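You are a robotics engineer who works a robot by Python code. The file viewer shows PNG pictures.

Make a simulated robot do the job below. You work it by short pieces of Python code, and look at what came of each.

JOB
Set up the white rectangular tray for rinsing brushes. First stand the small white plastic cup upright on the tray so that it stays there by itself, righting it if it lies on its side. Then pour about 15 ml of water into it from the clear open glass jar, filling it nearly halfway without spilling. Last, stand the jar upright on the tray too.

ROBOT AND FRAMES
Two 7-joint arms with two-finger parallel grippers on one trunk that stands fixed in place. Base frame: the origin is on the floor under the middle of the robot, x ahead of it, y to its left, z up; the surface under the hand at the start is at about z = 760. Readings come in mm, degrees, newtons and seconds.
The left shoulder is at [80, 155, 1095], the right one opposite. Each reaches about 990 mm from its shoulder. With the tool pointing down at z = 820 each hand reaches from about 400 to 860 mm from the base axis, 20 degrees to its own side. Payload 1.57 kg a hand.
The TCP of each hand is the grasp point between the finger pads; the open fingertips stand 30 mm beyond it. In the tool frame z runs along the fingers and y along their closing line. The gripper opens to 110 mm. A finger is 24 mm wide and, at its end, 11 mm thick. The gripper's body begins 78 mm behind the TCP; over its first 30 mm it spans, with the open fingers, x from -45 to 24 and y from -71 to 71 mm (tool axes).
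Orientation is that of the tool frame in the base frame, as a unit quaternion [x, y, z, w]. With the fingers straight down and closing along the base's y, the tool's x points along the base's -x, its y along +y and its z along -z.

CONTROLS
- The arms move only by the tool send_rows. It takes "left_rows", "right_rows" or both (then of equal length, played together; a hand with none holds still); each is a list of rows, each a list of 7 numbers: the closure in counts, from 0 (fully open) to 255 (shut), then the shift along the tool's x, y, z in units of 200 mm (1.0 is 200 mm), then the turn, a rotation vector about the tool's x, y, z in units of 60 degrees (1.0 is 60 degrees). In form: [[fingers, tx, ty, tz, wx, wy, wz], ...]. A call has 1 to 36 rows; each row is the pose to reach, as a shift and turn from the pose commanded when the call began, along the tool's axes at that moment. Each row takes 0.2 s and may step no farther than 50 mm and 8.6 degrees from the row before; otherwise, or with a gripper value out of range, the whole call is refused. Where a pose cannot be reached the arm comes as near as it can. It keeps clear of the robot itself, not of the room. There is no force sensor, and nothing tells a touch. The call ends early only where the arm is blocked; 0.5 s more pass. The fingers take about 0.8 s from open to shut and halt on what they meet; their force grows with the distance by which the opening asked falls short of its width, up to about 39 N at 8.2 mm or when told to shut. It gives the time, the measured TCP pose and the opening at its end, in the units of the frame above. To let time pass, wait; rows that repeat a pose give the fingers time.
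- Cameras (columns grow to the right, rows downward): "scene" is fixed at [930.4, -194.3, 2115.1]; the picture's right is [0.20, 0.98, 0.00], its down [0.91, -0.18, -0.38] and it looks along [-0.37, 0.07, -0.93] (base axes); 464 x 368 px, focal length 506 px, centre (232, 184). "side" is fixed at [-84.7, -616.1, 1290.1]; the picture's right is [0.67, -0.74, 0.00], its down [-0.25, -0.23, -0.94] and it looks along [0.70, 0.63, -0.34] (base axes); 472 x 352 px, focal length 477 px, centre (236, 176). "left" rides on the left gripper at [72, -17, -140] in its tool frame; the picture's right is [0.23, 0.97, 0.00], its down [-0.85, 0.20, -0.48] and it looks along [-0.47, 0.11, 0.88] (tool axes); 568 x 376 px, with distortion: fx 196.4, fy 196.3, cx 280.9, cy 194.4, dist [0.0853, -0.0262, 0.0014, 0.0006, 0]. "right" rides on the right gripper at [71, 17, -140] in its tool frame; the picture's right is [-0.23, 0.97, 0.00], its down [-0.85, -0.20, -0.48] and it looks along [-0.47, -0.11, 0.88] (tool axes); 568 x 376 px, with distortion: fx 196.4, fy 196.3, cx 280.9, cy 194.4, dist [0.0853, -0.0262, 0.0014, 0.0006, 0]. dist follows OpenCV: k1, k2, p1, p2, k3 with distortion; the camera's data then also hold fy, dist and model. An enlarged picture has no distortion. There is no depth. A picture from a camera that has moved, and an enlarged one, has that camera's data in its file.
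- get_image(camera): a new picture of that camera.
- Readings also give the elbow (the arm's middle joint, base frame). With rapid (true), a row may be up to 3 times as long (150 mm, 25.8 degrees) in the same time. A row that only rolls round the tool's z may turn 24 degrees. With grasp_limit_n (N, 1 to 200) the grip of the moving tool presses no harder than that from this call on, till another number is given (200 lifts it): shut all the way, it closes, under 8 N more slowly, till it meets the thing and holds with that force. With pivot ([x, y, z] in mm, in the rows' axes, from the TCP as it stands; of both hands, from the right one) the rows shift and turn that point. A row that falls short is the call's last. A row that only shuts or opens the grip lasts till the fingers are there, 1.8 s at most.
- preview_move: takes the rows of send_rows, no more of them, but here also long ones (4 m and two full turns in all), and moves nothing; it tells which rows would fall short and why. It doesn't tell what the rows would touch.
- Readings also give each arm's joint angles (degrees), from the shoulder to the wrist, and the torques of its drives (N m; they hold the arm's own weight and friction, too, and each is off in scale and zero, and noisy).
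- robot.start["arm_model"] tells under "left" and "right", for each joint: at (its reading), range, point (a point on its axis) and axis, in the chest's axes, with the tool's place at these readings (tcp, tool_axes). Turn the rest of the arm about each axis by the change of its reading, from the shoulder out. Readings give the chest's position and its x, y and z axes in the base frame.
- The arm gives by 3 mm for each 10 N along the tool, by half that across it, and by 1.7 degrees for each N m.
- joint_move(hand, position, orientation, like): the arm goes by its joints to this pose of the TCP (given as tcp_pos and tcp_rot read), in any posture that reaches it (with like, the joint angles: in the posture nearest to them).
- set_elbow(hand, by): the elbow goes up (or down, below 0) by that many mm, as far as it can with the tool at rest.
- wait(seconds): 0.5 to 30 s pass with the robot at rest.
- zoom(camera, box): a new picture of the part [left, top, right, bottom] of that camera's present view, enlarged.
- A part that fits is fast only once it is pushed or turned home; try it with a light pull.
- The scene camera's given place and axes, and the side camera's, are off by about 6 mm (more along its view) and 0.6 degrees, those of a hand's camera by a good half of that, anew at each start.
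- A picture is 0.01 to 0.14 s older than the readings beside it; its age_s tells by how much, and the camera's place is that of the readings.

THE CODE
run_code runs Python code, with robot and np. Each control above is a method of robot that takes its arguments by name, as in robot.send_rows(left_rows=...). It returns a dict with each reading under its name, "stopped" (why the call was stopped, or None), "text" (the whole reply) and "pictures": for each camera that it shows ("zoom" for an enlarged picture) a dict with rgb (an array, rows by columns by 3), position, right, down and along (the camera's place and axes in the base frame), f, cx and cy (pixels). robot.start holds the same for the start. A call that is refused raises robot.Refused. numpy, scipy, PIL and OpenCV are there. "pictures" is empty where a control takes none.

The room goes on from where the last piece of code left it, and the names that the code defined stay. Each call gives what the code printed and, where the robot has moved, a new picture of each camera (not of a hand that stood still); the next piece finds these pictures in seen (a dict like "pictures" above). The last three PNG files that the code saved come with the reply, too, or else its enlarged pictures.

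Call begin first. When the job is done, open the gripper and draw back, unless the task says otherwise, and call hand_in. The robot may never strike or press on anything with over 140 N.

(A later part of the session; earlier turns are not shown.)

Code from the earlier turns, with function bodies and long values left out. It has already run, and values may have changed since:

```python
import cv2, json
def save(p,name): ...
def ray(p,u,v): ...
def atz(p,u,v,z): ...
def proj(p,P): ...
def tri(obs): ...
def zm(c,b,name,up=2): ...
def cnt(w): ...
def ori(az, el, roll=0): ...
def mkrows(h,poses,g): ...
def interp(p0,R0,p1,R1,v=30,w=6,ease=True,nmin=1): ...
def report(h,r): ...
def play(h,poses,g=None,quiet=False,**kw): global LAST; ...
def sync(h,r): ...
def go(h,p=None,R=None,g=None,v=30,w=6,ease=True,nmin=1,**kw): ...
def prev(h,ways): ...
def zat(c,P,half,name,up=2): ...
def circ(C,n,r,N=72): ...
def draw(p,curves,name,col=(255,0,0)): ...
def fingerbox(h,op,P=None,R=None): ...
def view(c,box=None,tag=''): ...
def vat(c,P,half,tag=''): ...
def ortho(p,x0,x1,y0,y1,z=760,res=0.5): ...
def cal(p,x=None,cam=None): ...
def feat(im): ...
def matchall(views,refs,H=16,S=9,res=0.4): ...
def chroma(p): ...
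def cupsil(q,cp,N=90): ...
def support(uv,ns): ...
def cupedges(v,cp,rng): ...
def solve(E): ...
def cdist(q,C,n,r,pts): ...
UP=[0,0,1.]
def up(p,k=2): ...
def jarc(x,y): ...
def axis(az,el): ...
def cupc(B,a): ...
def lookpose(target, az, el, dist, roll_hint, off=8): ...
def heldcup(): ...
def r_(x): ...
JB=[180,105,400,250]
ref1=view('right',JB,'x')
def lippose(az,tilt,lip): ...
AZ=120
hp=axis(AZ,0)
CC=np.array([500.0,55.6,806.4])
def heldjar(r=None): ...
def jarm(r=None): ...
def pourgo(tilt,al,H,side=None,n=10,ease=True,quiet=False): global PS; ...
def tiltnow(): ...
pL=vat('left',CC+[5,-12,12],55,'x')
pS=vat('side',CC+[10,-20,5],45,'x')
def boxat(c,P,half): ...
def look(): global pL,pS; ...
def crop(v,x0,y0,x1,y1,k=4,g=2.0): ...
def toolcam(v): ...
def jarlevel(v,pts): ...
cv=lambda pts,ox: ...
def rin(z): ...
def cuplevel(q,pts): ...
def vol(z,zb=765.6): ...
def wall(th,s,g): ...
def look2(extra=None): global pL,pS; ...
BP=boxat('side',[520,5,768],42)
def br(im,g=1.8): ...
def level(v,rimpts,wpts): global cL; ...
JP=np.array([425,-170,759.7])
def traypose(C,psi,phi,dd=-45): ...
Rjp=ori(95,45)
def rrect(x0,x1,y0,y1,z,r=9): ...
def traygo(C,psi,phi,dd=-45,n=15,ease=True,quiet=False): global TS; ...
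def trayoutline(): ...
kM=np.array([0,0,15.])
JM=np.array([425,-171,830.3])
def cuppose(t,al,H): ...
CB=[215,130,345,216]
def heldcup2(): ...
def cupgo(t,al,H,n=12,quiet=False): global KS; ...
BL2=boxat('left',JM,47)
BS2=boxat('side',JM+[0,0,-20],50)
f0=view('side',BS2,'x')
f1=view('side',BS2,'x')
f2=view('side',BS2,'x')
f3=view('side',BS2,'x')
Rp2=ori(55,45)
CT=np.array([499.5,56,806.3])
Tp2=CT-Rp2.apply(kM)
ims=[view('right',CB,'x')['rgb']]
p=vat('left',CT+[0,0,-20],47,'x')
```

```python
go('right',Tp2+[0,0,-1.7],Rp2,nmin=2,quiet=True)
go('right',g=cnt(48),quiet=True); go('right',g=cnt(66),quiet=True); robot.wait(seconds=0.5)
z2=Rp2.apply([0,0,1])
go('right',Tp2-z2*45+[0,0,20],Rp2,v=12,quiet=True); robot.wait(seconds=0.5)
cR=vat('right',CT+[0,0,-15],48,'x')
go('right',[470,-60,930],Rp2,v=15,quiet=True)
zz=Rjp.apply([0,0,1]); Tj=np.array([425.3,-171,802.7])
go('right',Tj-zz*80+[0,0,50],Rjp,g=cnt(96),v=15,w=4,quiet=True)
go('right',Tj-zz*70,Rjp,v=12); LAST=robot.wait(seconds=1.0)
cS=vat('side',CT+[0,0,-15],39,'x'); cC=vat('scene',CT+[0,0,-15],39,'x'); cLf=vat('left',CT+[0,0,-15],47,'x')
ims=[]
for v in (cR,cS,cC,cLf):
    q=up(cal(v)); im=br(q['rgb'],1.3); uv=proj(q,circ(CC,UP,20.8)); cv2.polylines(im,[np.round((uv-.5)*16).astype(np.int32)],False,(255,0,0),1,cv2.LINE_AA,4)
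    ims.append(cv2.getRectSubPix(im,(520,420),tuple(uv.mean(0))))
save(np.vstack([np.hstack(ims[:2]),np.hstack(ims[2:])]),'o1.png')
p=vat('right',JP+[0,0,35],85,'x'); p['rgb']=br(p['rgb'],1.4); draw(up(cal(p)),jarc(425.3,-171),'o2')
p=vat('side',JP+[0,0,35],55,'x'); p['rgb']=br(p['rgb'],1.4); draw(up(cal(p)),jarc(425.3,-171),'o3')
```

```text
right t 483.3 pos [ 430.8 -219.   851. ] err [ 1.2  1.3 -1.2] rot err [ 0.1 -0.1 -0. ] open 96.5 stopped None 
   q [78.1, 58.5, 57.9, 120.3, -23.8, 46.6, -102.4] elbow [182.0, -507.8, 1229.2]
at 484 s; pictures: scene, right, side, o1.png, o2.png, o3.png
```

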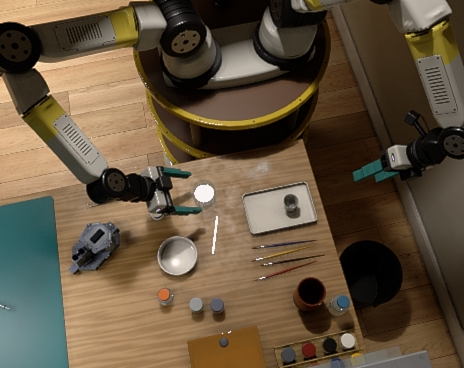

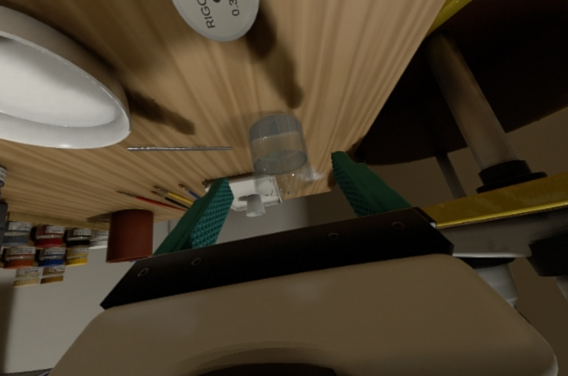

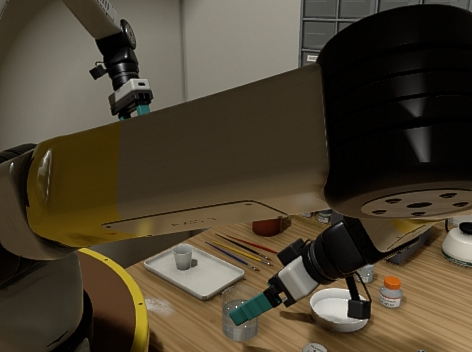

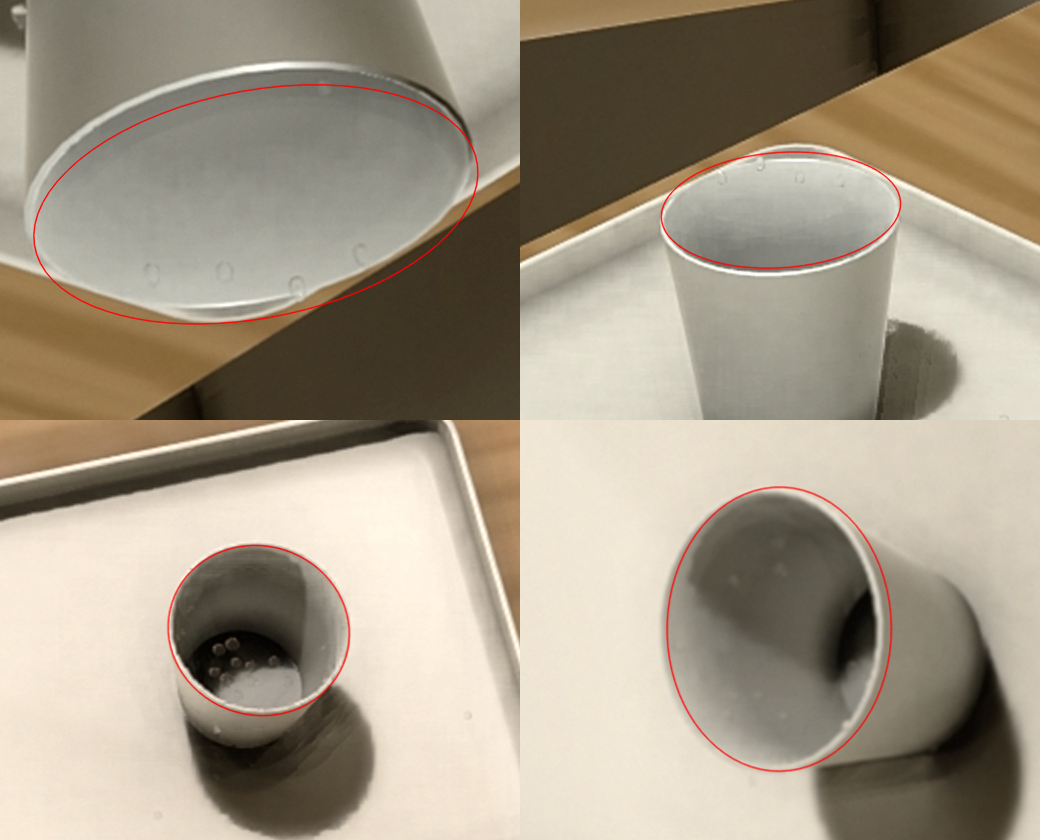

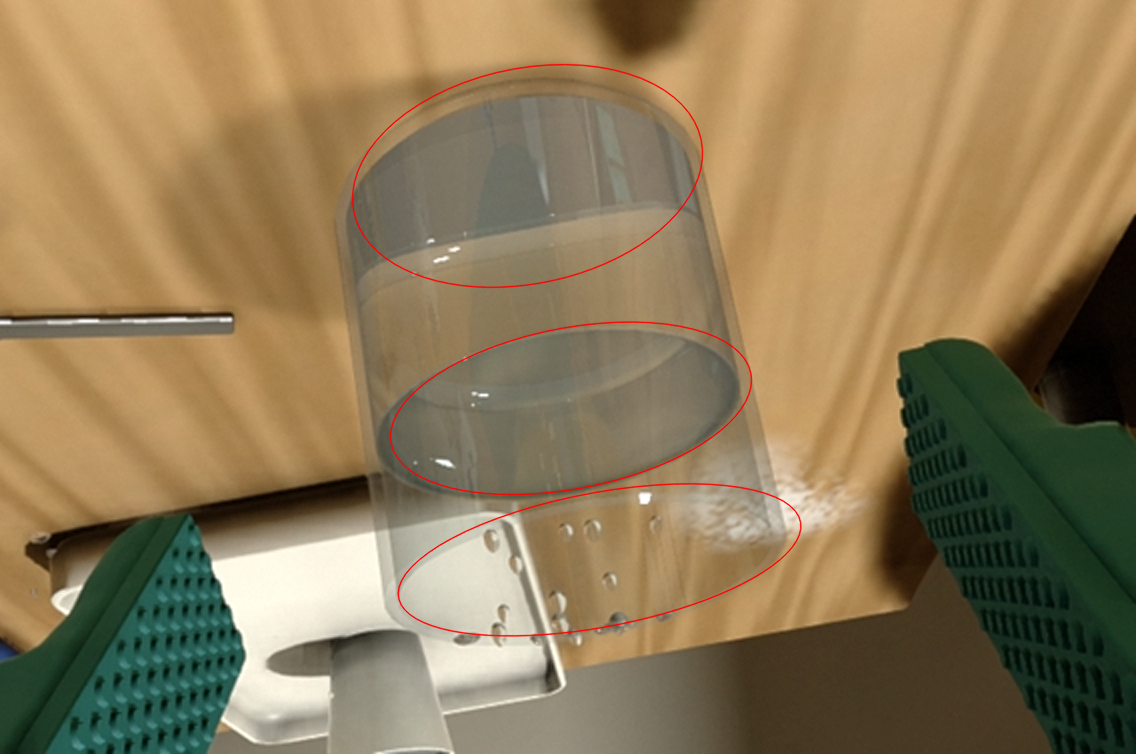

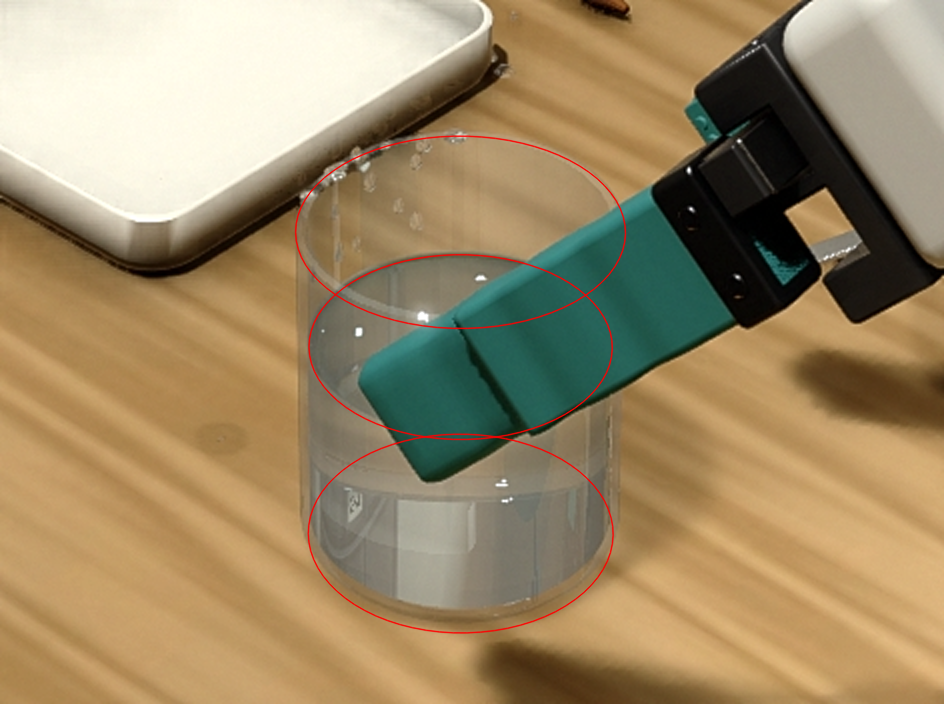

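```python
r=robot.set_elbow(hand='right',by=100); LAST=r; report('right',r)
Tj=np.array([426.0,-170.3,802.7])
go('right',Tj,Rjp,g=cnt(86),v=10); robot.wait(seconds=0.7)
go('right',g=255,grasp_limit_n=6,quiet=True); robot.wait(seconds=0.5)
go('right',g=255,grasp_limit_n=22,quiet=True); LAST=robot.wait(seconds=1.0); report('right',LAST)
go('right',Tj+[0,0,60],Rjp,v=8); LAST=robot.wait(seconds=2)
ref6=view('right',JB,'x')
save(br(np.hstack([cv2.resize(v['rgb'][30:350,120:400],None,fx=2.5,fy=2.5,interpolation=cv2.INTER_CUBIC) for v in (ref1,ref6)]),1.6),'o3.png')
```

```text
right t 485.8 pos [ 430.8 -219.1  851.3] err [ 1.2  1.2 -0.9] rot err [ 0.1 -0.2  0.1] open 96.5 stopped None 
   q [53.8, 41.8, 24.4, 120.3, 16.9, 44.8, -141.2] elbow [264.0, -415.8, 1323.1]
right t 488.2 pos [ 428.  -168.4  802.3] err [ 2.   1.9 -0.4] rot err [ 0.1 -0.2  0.2] open 85.5 stopped None 
   q [50.8, 49.4, 25.4, 123.4, 17.4, 33.5, -141.3] elbow [293.8, -428.1, 1283.5]
right t 493.9 pos [ 427.9 -168.8  802.5] err [ 1.9  1.5 -0.2] rot err [ 0.  -0.1  0.1] open 63.6 stopped None 
   q [50.9, 49.4, 25.4, 123.3, 17.2, 33.7, -141.2] elbow [294.9, -424.2, 1283.8]
right t 496.7 pos [ 425.7 -170.   863. ] err [-0.3  0.3  0.3] rot err [ 0.1 -0.2  0.1] open 63.6 stopped None 
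   q [51.1, 40.3, 27.4, 125.8, 20.0, 39.4, -139.4] elbow [268.2, -403.7, 1335.1]
at 499 s; pictures: scene, right, side, o3.png
```

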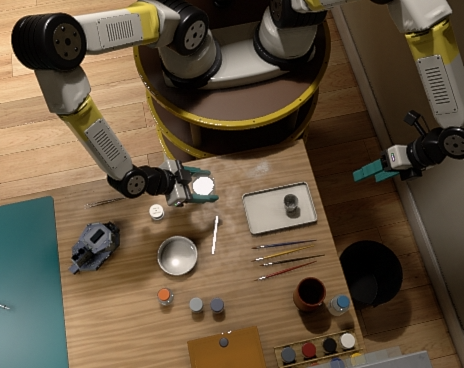

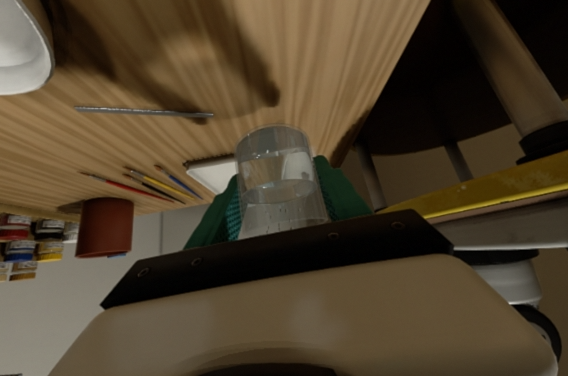

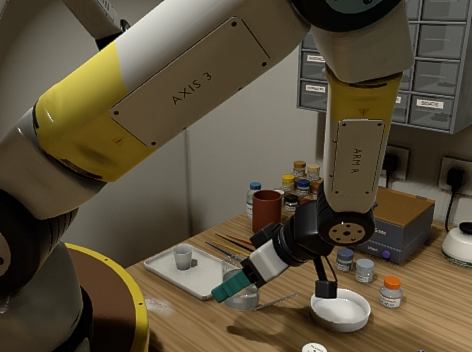

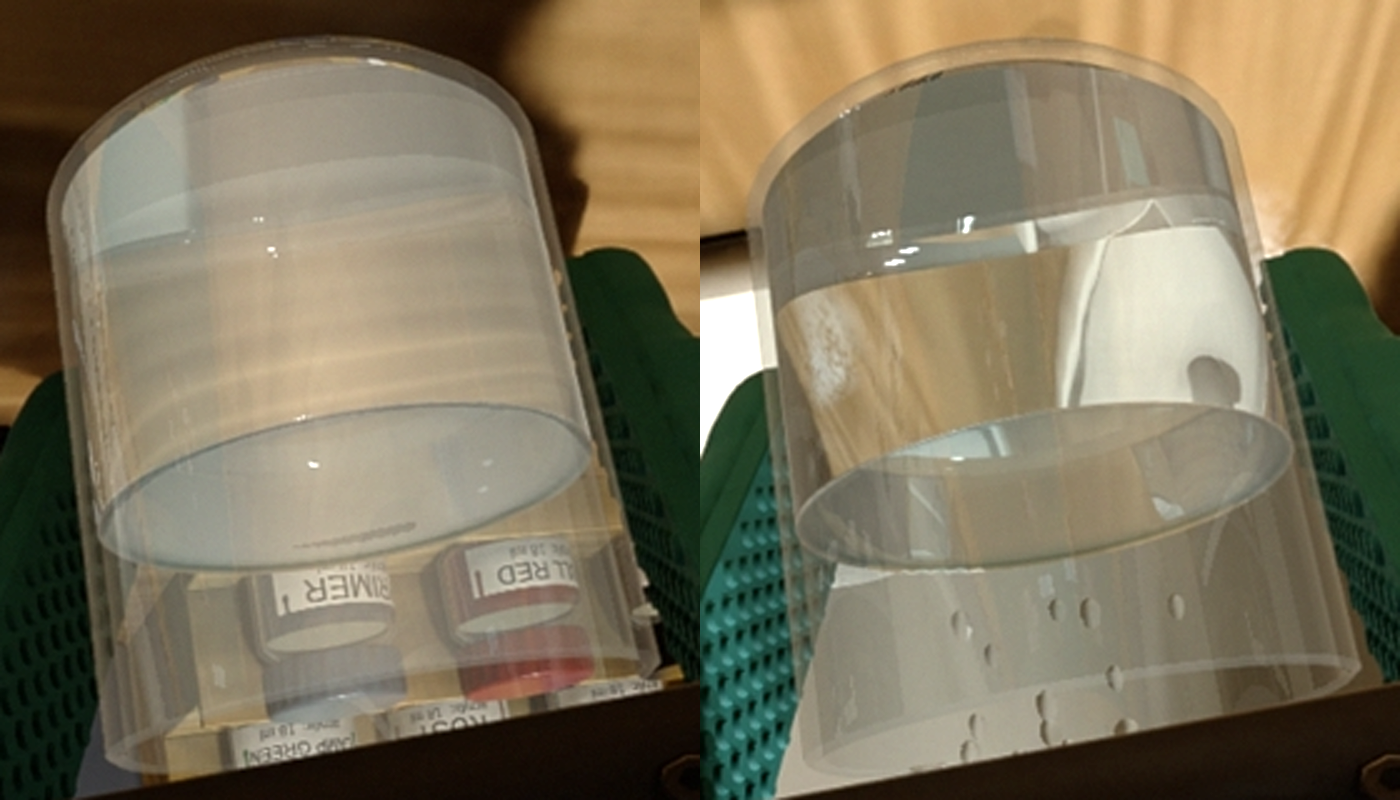

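```python
CC=np.array([500.0,54.4,806.4]); K=CC-hp*20.3
go('right',[500,-80,868],ori(110,45),v=10,w=3,quiet=True)
PS=[0,-38,70,0]; go('right',*lippose(AZ,0,CC-hp*38+[0,0,70]),v=10,w=3)
plG,RlG=lookpose(K+[0,0,0],88,42,280,[-1,0,0]); go('left',plG,RlG,v=20)
pourgo(32,-13,35,n=20,quiet=True)
al,H=wall(39,22,3); pourgo(39,al,H,n=14); LAST=robot.wait(seconds=2); tiltnow()
BL=boxat('left',K+[0,0,-6],47); look2(); baseL=pL
P0_=view('side',BP,'pud'); save(br(up(P0_)['rgb'],1.6),'o3.png')
```

```text
right t 506.0 pos [534.9  -5.8 847.8] err [-0.2  0.6 -1.8] rot err [ 0.2 -0.1 -0.3] open 63.6 stopped None 
   q [20.4, 55.5, 26.8, 98.7, 10.1, 52.2, -126.0] elbow [403.3, -288.7, 1268.0]
left t 508.7 pos [565.4 145.2 881.1] err [0.  0.5 0.3] rot err [ 0.1 -0.  -0.2] open 59.4 stopped None 
   q [11.3, 48.0, -10.2, 96.7, 42.5, 69.0, -51.1] elbow [392.3, 261.9, 1318.1]
right t 516.2 pos [525.8  11.  825.1] err [0.5 0.5 0.3] rot err [0.1 0.  0. ] open 63.6 stopped None 
   q [-15.2, 44.2, 1.9, 112.3, -8.9, 27.7, -95.1] elbow [368.5, -117.5, 1358.5]
tilt 38.89 lip rel [-8.6 -0.6 19.3]
at 519 s; pictures: scene, right, left, side, o1.png, o2.png, o3.png
```

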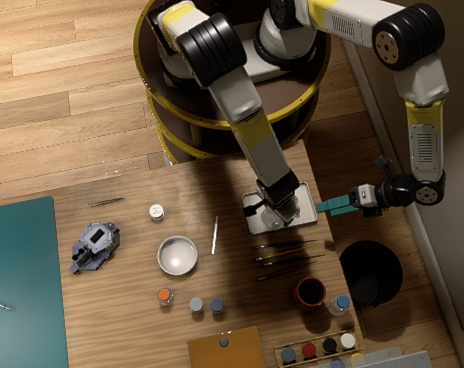

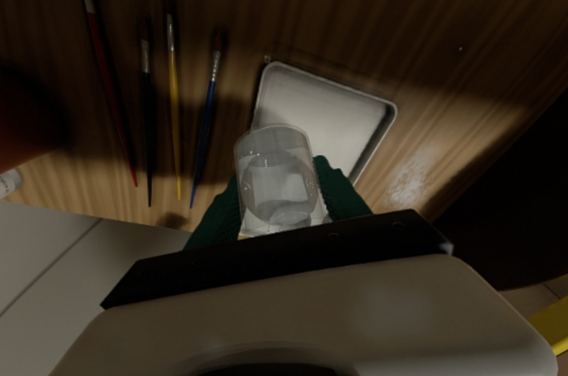

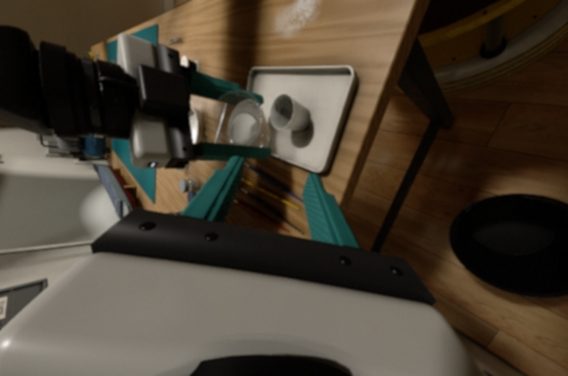

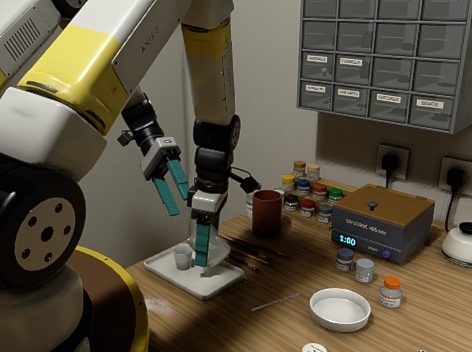

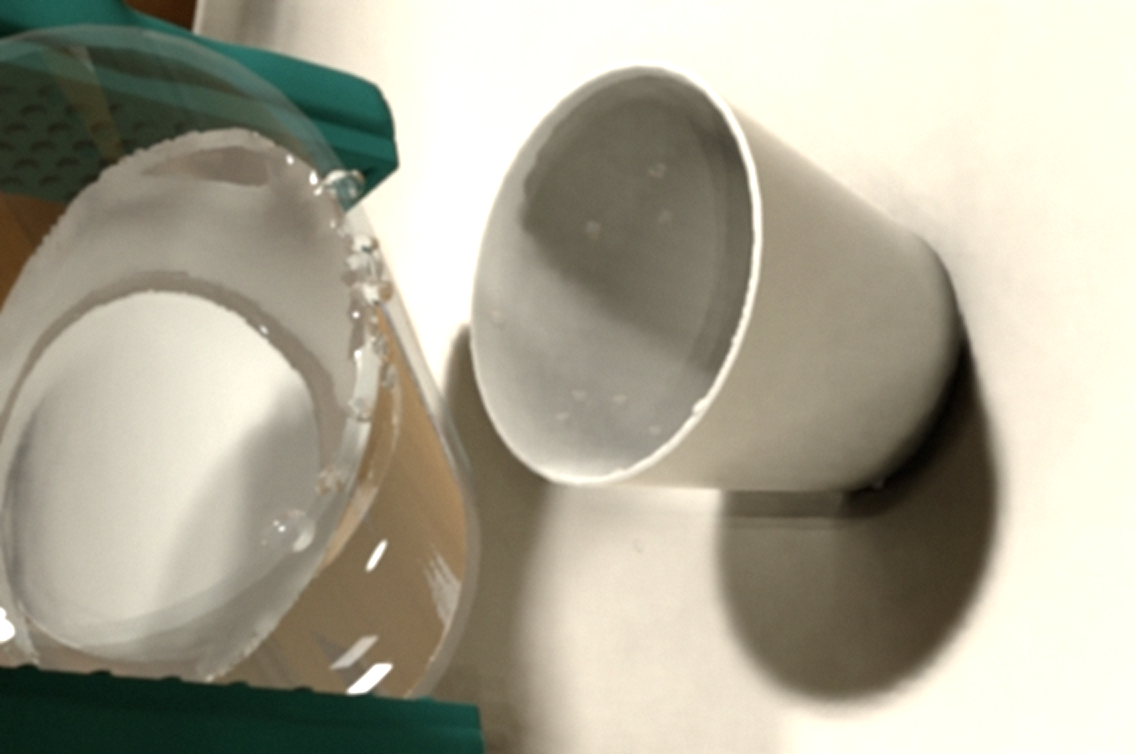

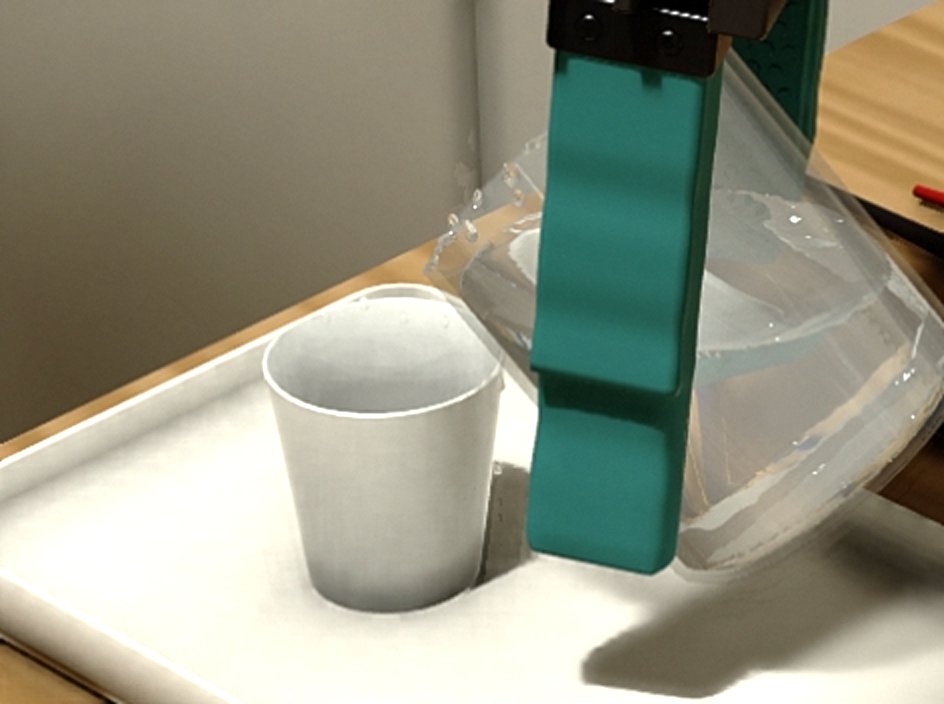

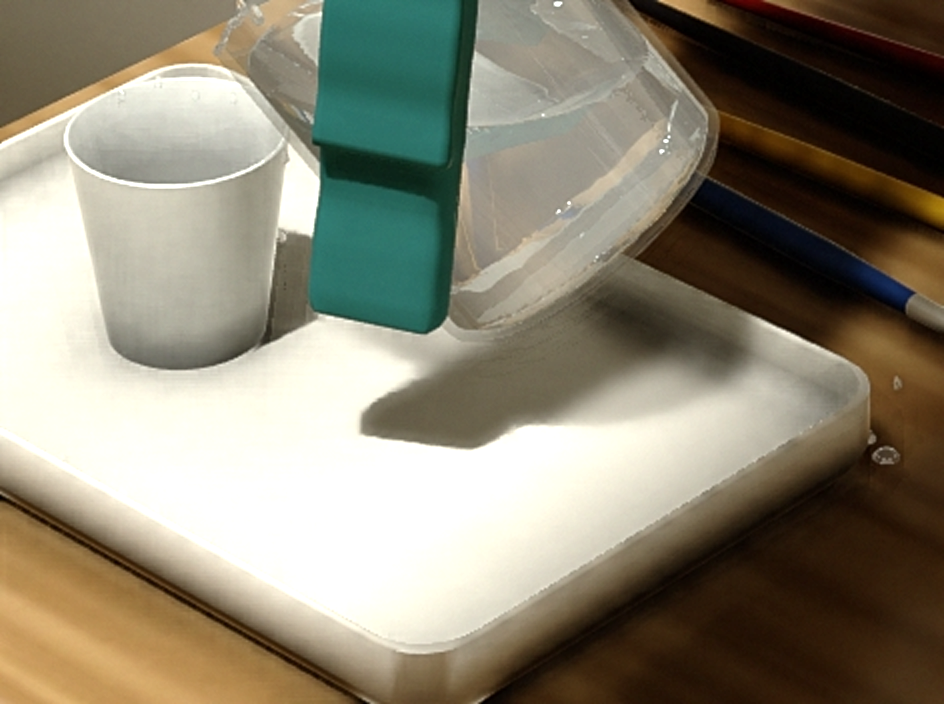

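```python
def look3(g=1.25):
    global pL,pS,pP
    pL=view('left',BL,'pour'); pP=view('side',BP,'pud')
    save(br(up(pL)['rgb'],g),'o1.png'); save(br(up(pP)['rgb'],g),'o2.png')
    a=baseL['rgb'][20:260,330:500].mean(2); b=pL['rgb'][20:260,330:500].mean(2)
    e=lambda x:cv2.Laplacian(cv2.GaussianBlur(x,(0,0),1.5),cv2.CV_64F)
    print('cup shift px',np.round(cv2.phaseCorrelate(e(a),e(b))[0],2))
al,H=wall(41.3,22,-1.3); pourgo(41.3,al,H,n=14); LAST=robot.wait(seconds=1.5); tiltnow(); look3()
```

```text
right t 521.4 pos [523.4  14.7 822.9] err [ 0.1  0.7 -0.3] rot err [ 0.1  0.1 -0. ] open 63.6 stopped None 
   q [-18.7, 44.2, -0.5, 113.0, -10.2, 26.5, -92.3] elbow [367.4, -97.0, 1358.9]
tilt 41.15 lip rel [-4.3 -0.4 15.5]
cup shift px [-0.3  0.1]
at 523 s; pictures: scene, right, side, o1.png, o2.png
```

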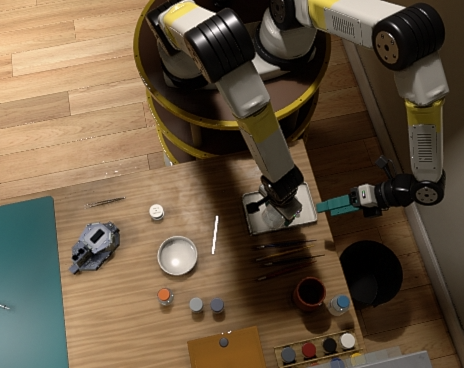

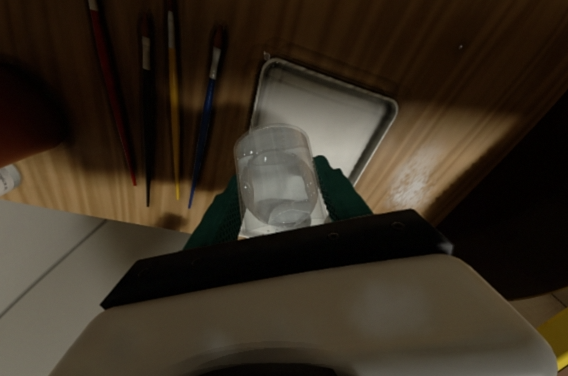

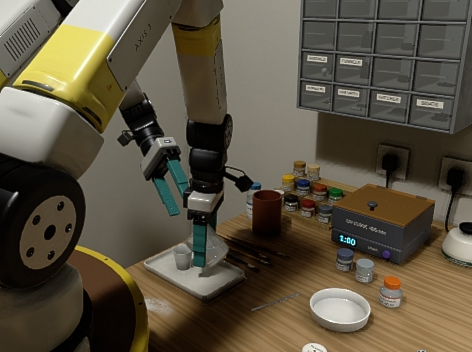

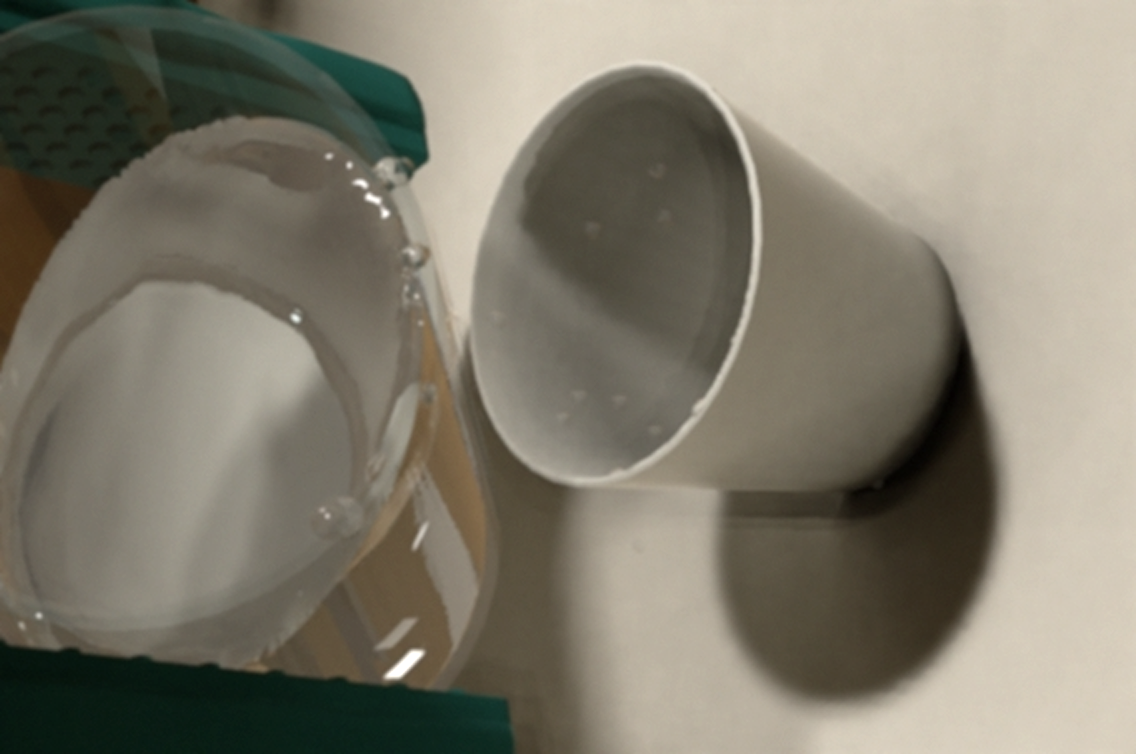

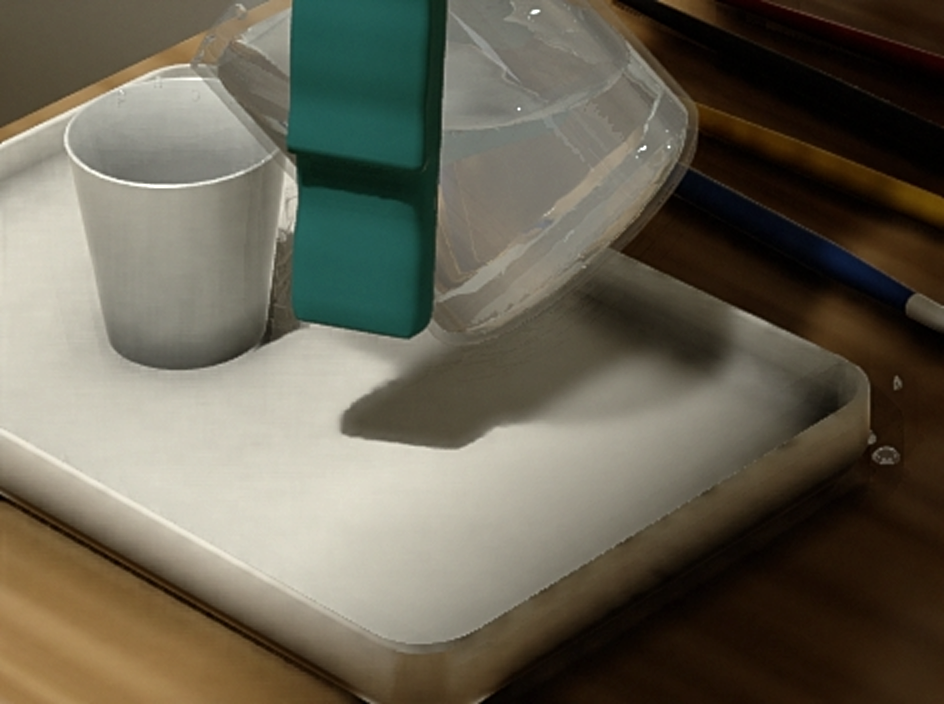

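```python
al,H=wall(42.3,22,-1.9); pourgo(42.3,al,H,n=8,quiet=True)
al,H=wall(43.6,22,-1.9); pourgo(43.6,al,H,n=25,ease=False); LAST=robot.wait(seconds=1.0); tiltnow(); look3()
```

```text
right t 531.3 pos [522.3  14.7 824.4] err [-0.5 -0.3  0.6] rot err [-0.2 -0.1 -0. ] open 63.6 stopped None 
   q [-22.5, 44.1, -3.4, 113.5, -11.7, 26.0, -89.3] elbow [362.2, -82.0, 1364.3]
tilt 43.82 lip rel [-3.8  0.5 15. ]
cup shift px [-0.3  0. ]
at 533 s; pictures: scene, side, o1.png, o2.png
```

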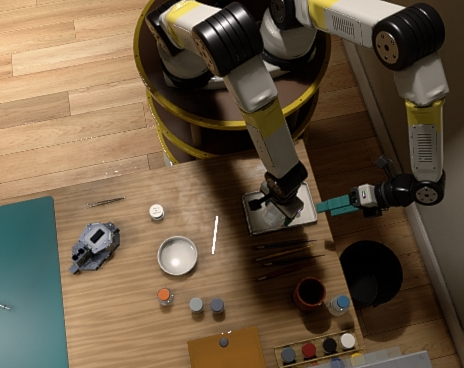

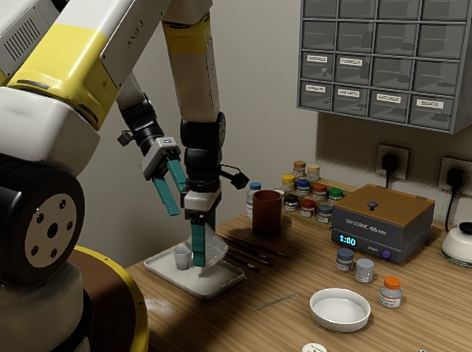

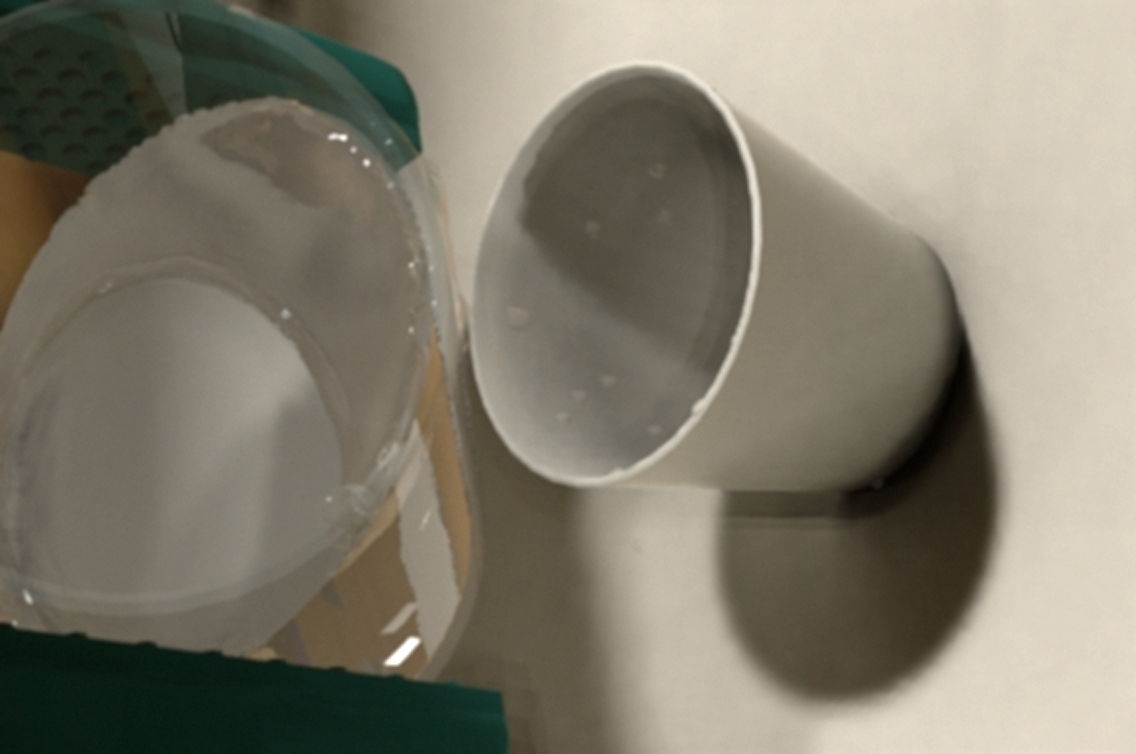

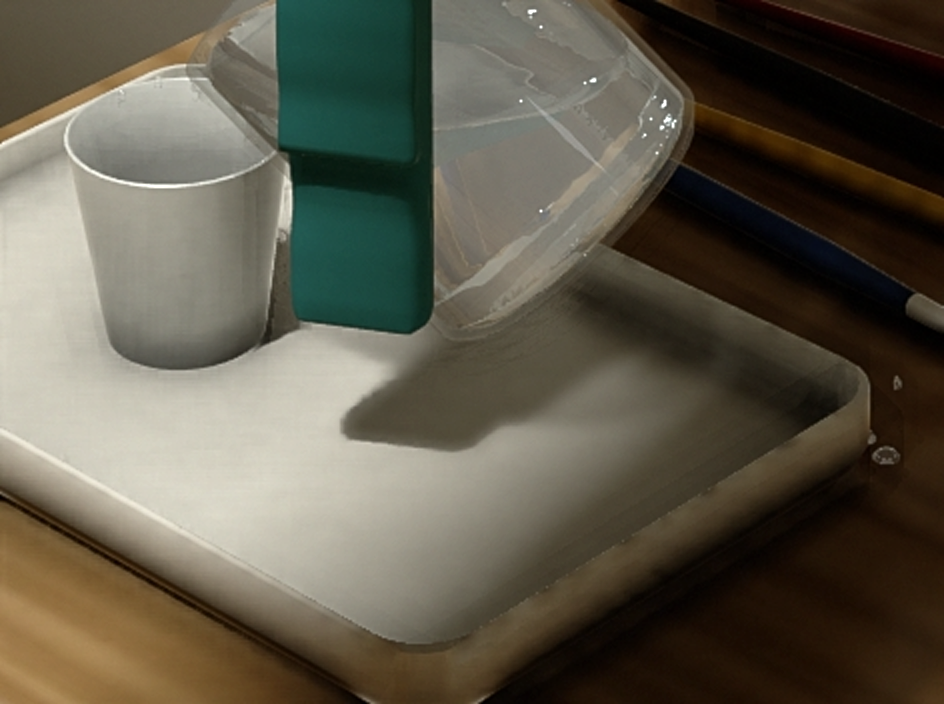

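```python
al,H=wall(43.7,22,-3.1); pourgo(43.7,al,H,n=6); LAST=robot.wait(seconds=1.0); tiltnow(); look3()
```

```text
right t 533.9 pos [522.5  15.9 823.4] err [0.2 0.2 0.4] rot err [-0.1 -0.  -0. ] open 63.6 stopped None 
   q [-22.6, 44.2, -3.4, 113.5, -11.7, 26.0, -89.2] elbow [359.5, -81.9, 1362.4]
tilt 43.82 lip rel [-2.8 -0.2 14.1]
cup shift px [-0.4  0. ]
at 537 s; pictures: scene, side, o1.png, o2.png
```

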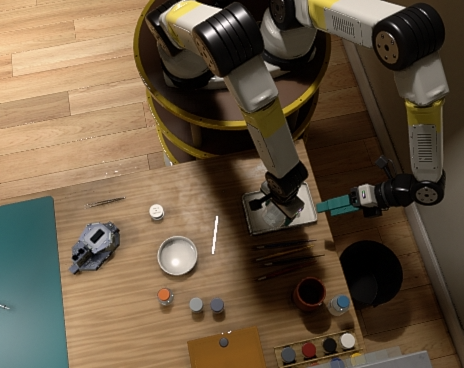

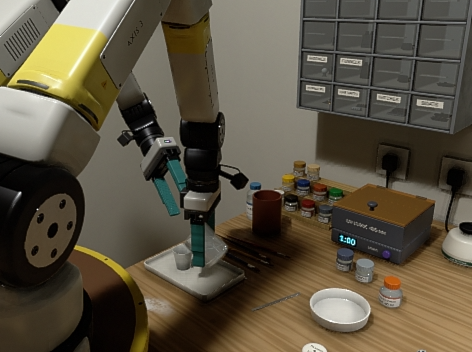

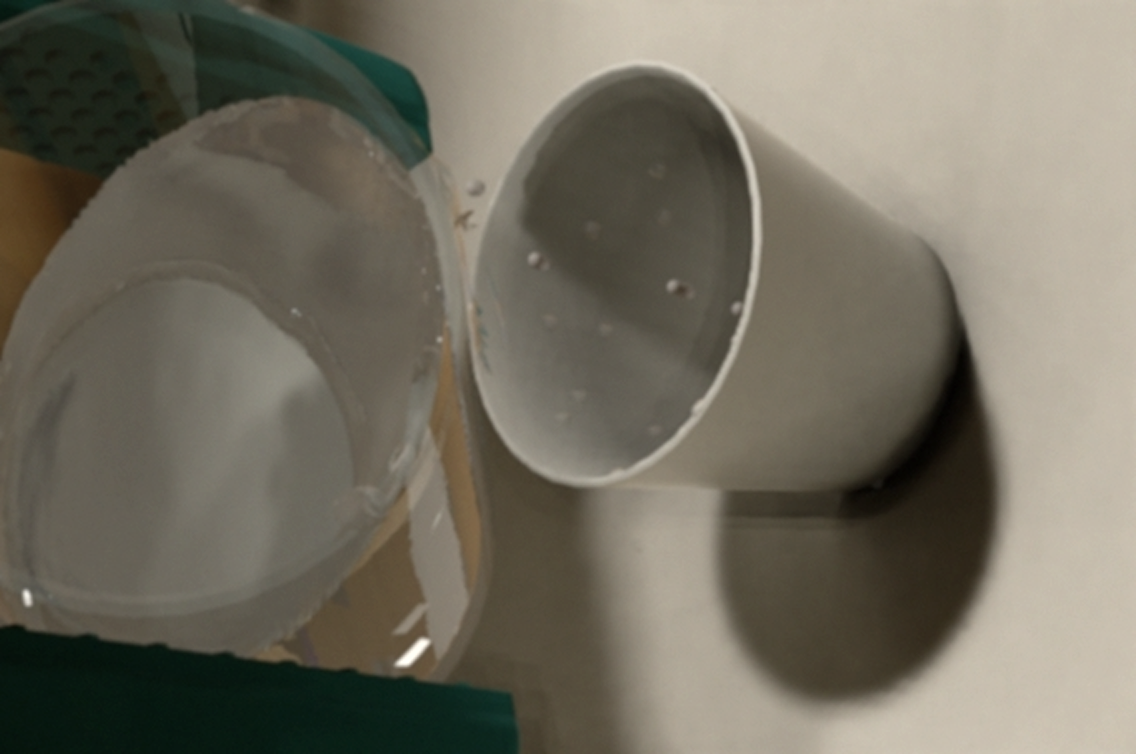

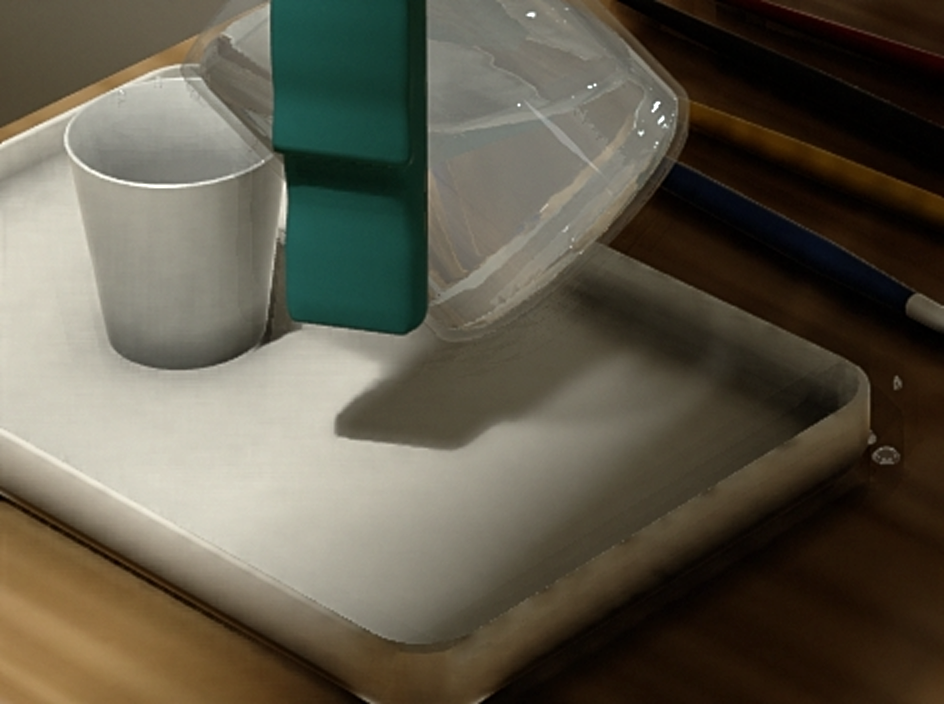

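```python
al,H=wall(45.0,22,-3.2); pourgo(45.0,al,H,n=32,ease=False); LAST=robot.wait(seconds=0.5); tiltnow(); look3()
```

```text
right t 548.1 pos [522.2  17.5 822.8] err [ 0.1  1.4 -0.7] rot err [-0.1  0.1 -0. ] open 63.6 stopped None 
   q [-24.5, 44.5, -4.8, 113.5, -12.5, 25.9, -87.6] elbow [356.1, -75.6, 1363.5]
tilt 45.06 lip rel [-1.3 -0.9 12.6]
cup shift px [ 3.  -1.6]
at 549 s; pictures: scene, side, o1.png, o2.png
```

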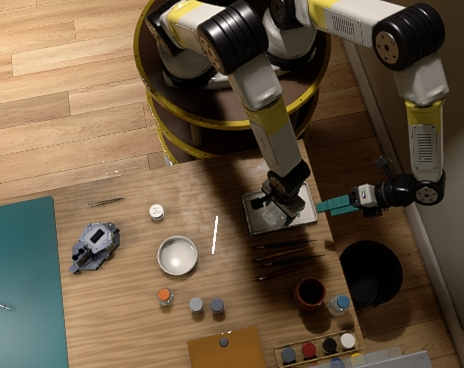

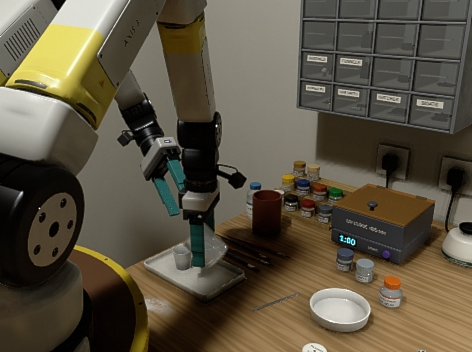

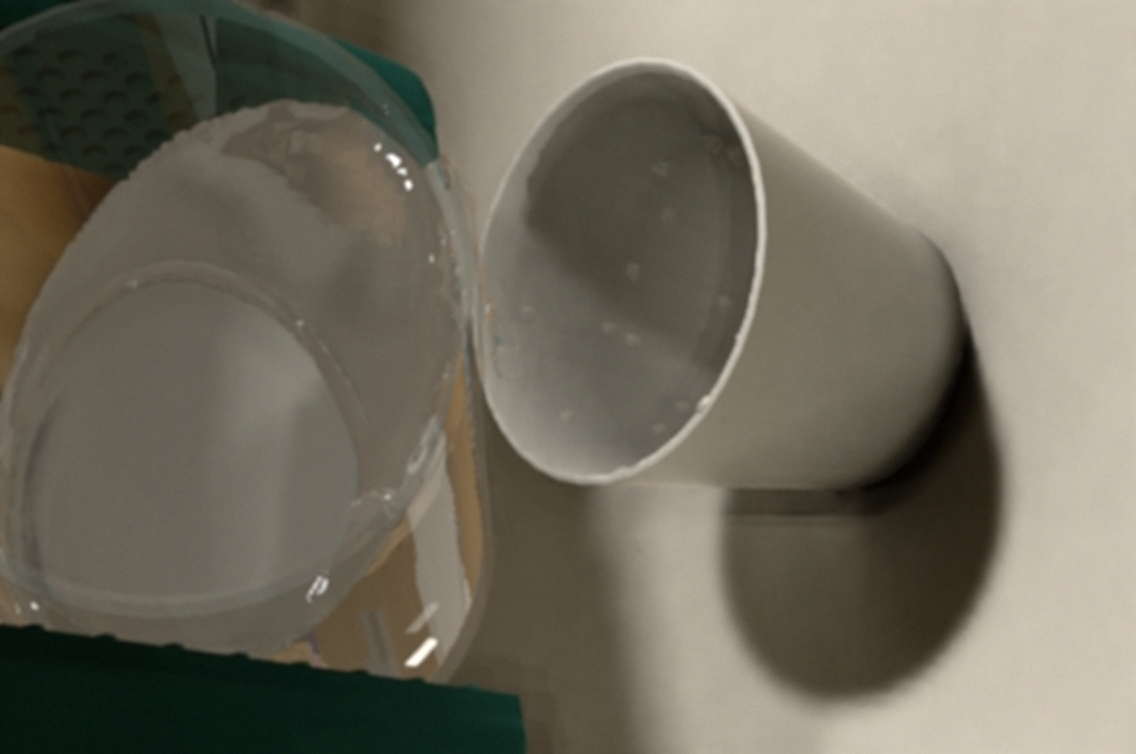

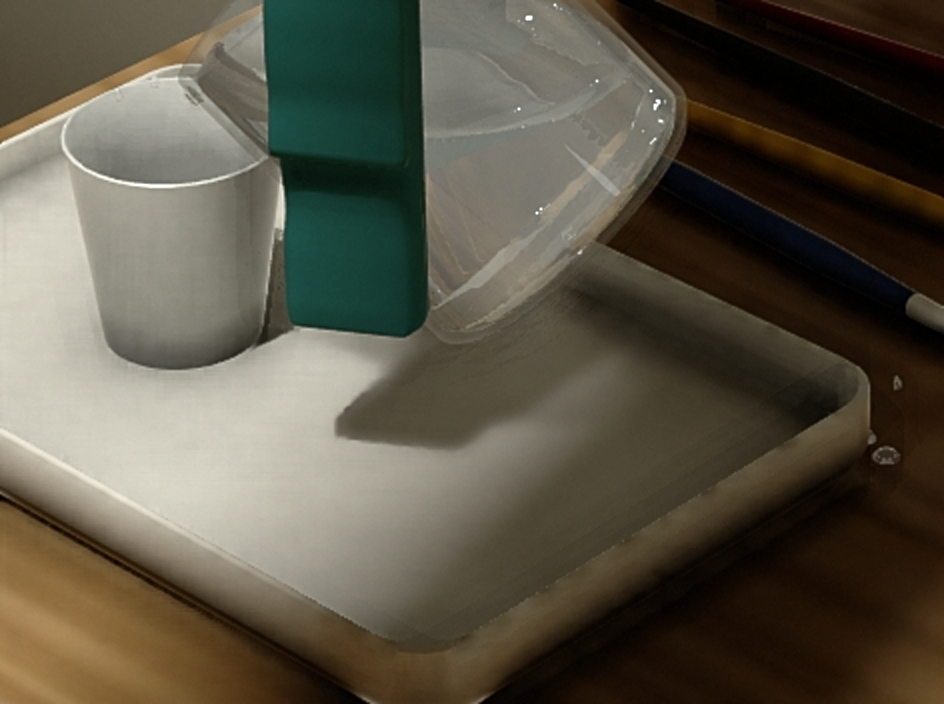

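```python
al,H=wall(46.3,22,-3.2); pourgo(46.3,al,H,n=32,ease=False); LAST=robot.wait(seconds=0.5); tiltnow(); look3()
```

```text
right t 555.8 pos [521.9  16.9 825.5] err [-0.   0.4  1.5] rot err [ 0.1  0.  -0.1] open 63.6 stopped None 
   q [-26.6, 44.4, -6.9, 113.7, -11.3, 25.5, -88.1] elbow [352.6, -64.6, 1368.3]
tilt 46.18 lip rel [-1.7 -0.2 14.3]
cup shift px [ 3.1 -1.5]
at 558 s; pictures: scene, side, o1.png, o2.png
```

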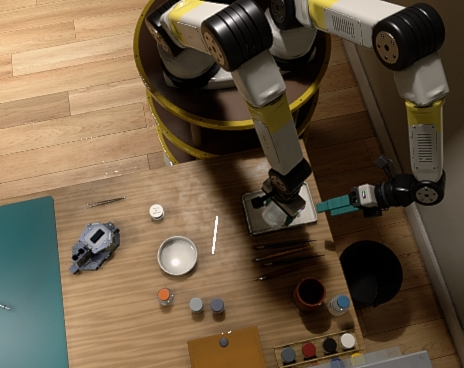

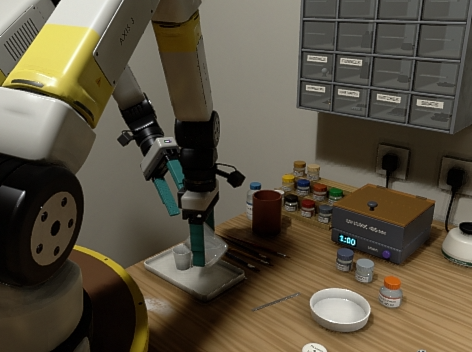

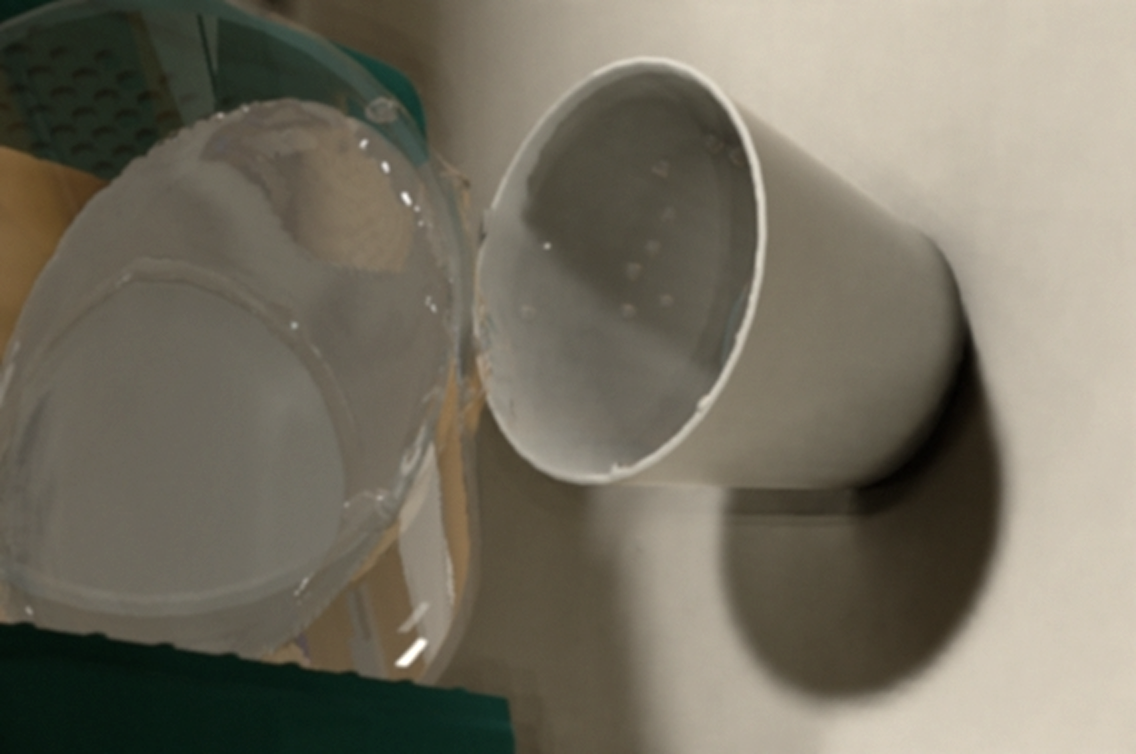

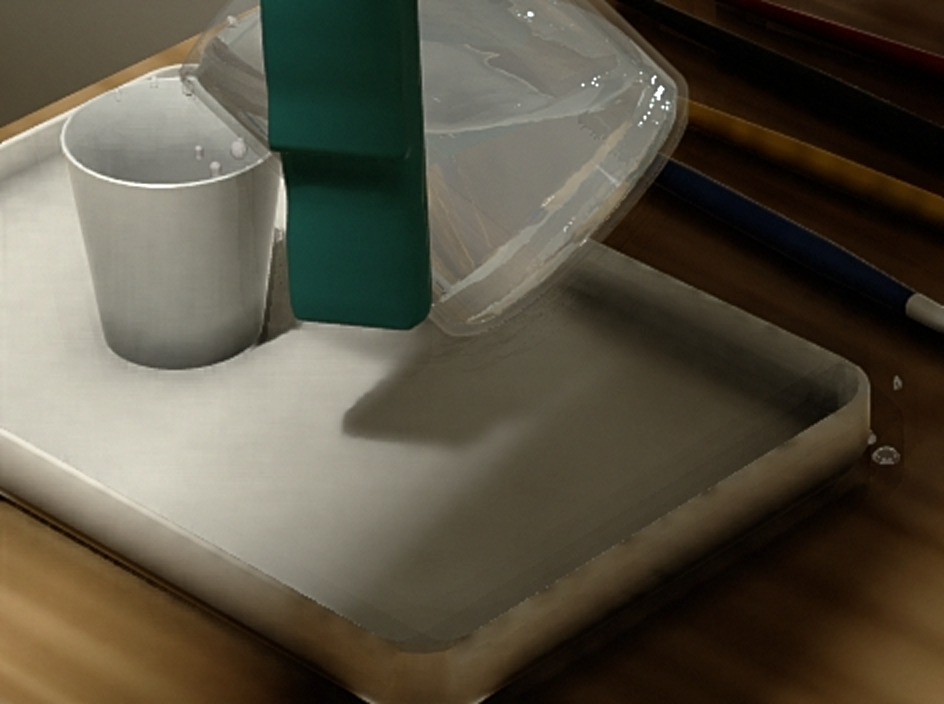

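```python
al,H=wall(46.4,22,-3.9); pourgo(46.4,al,H,n=3,quiet=True)
al,H=wall(47.5,22,-3.9); pourgo(47.5,al,H,n=32,ease=False); LAST=robot.wait(seconds=0.5); tiltnow(); look3()
```

```text
right t 565.8 pos [521.8  18.1 823.6] err [ 0.3  0.9 -0.4] rot err [0.1 0.2 0.1] open 63.6 stopped None 
   q [-28.6, 44.6, -8.3, 113.9, -12.0, 25.3, -86.6] elbow [348.8, -58.1, 1366.5]
tilt 47.32 lip rel [-0.8 -0.4 11.4]
cup shift px [-3.6 -1.8]
at 568 s; pictures: scene, side, o1.png, o2.png
```

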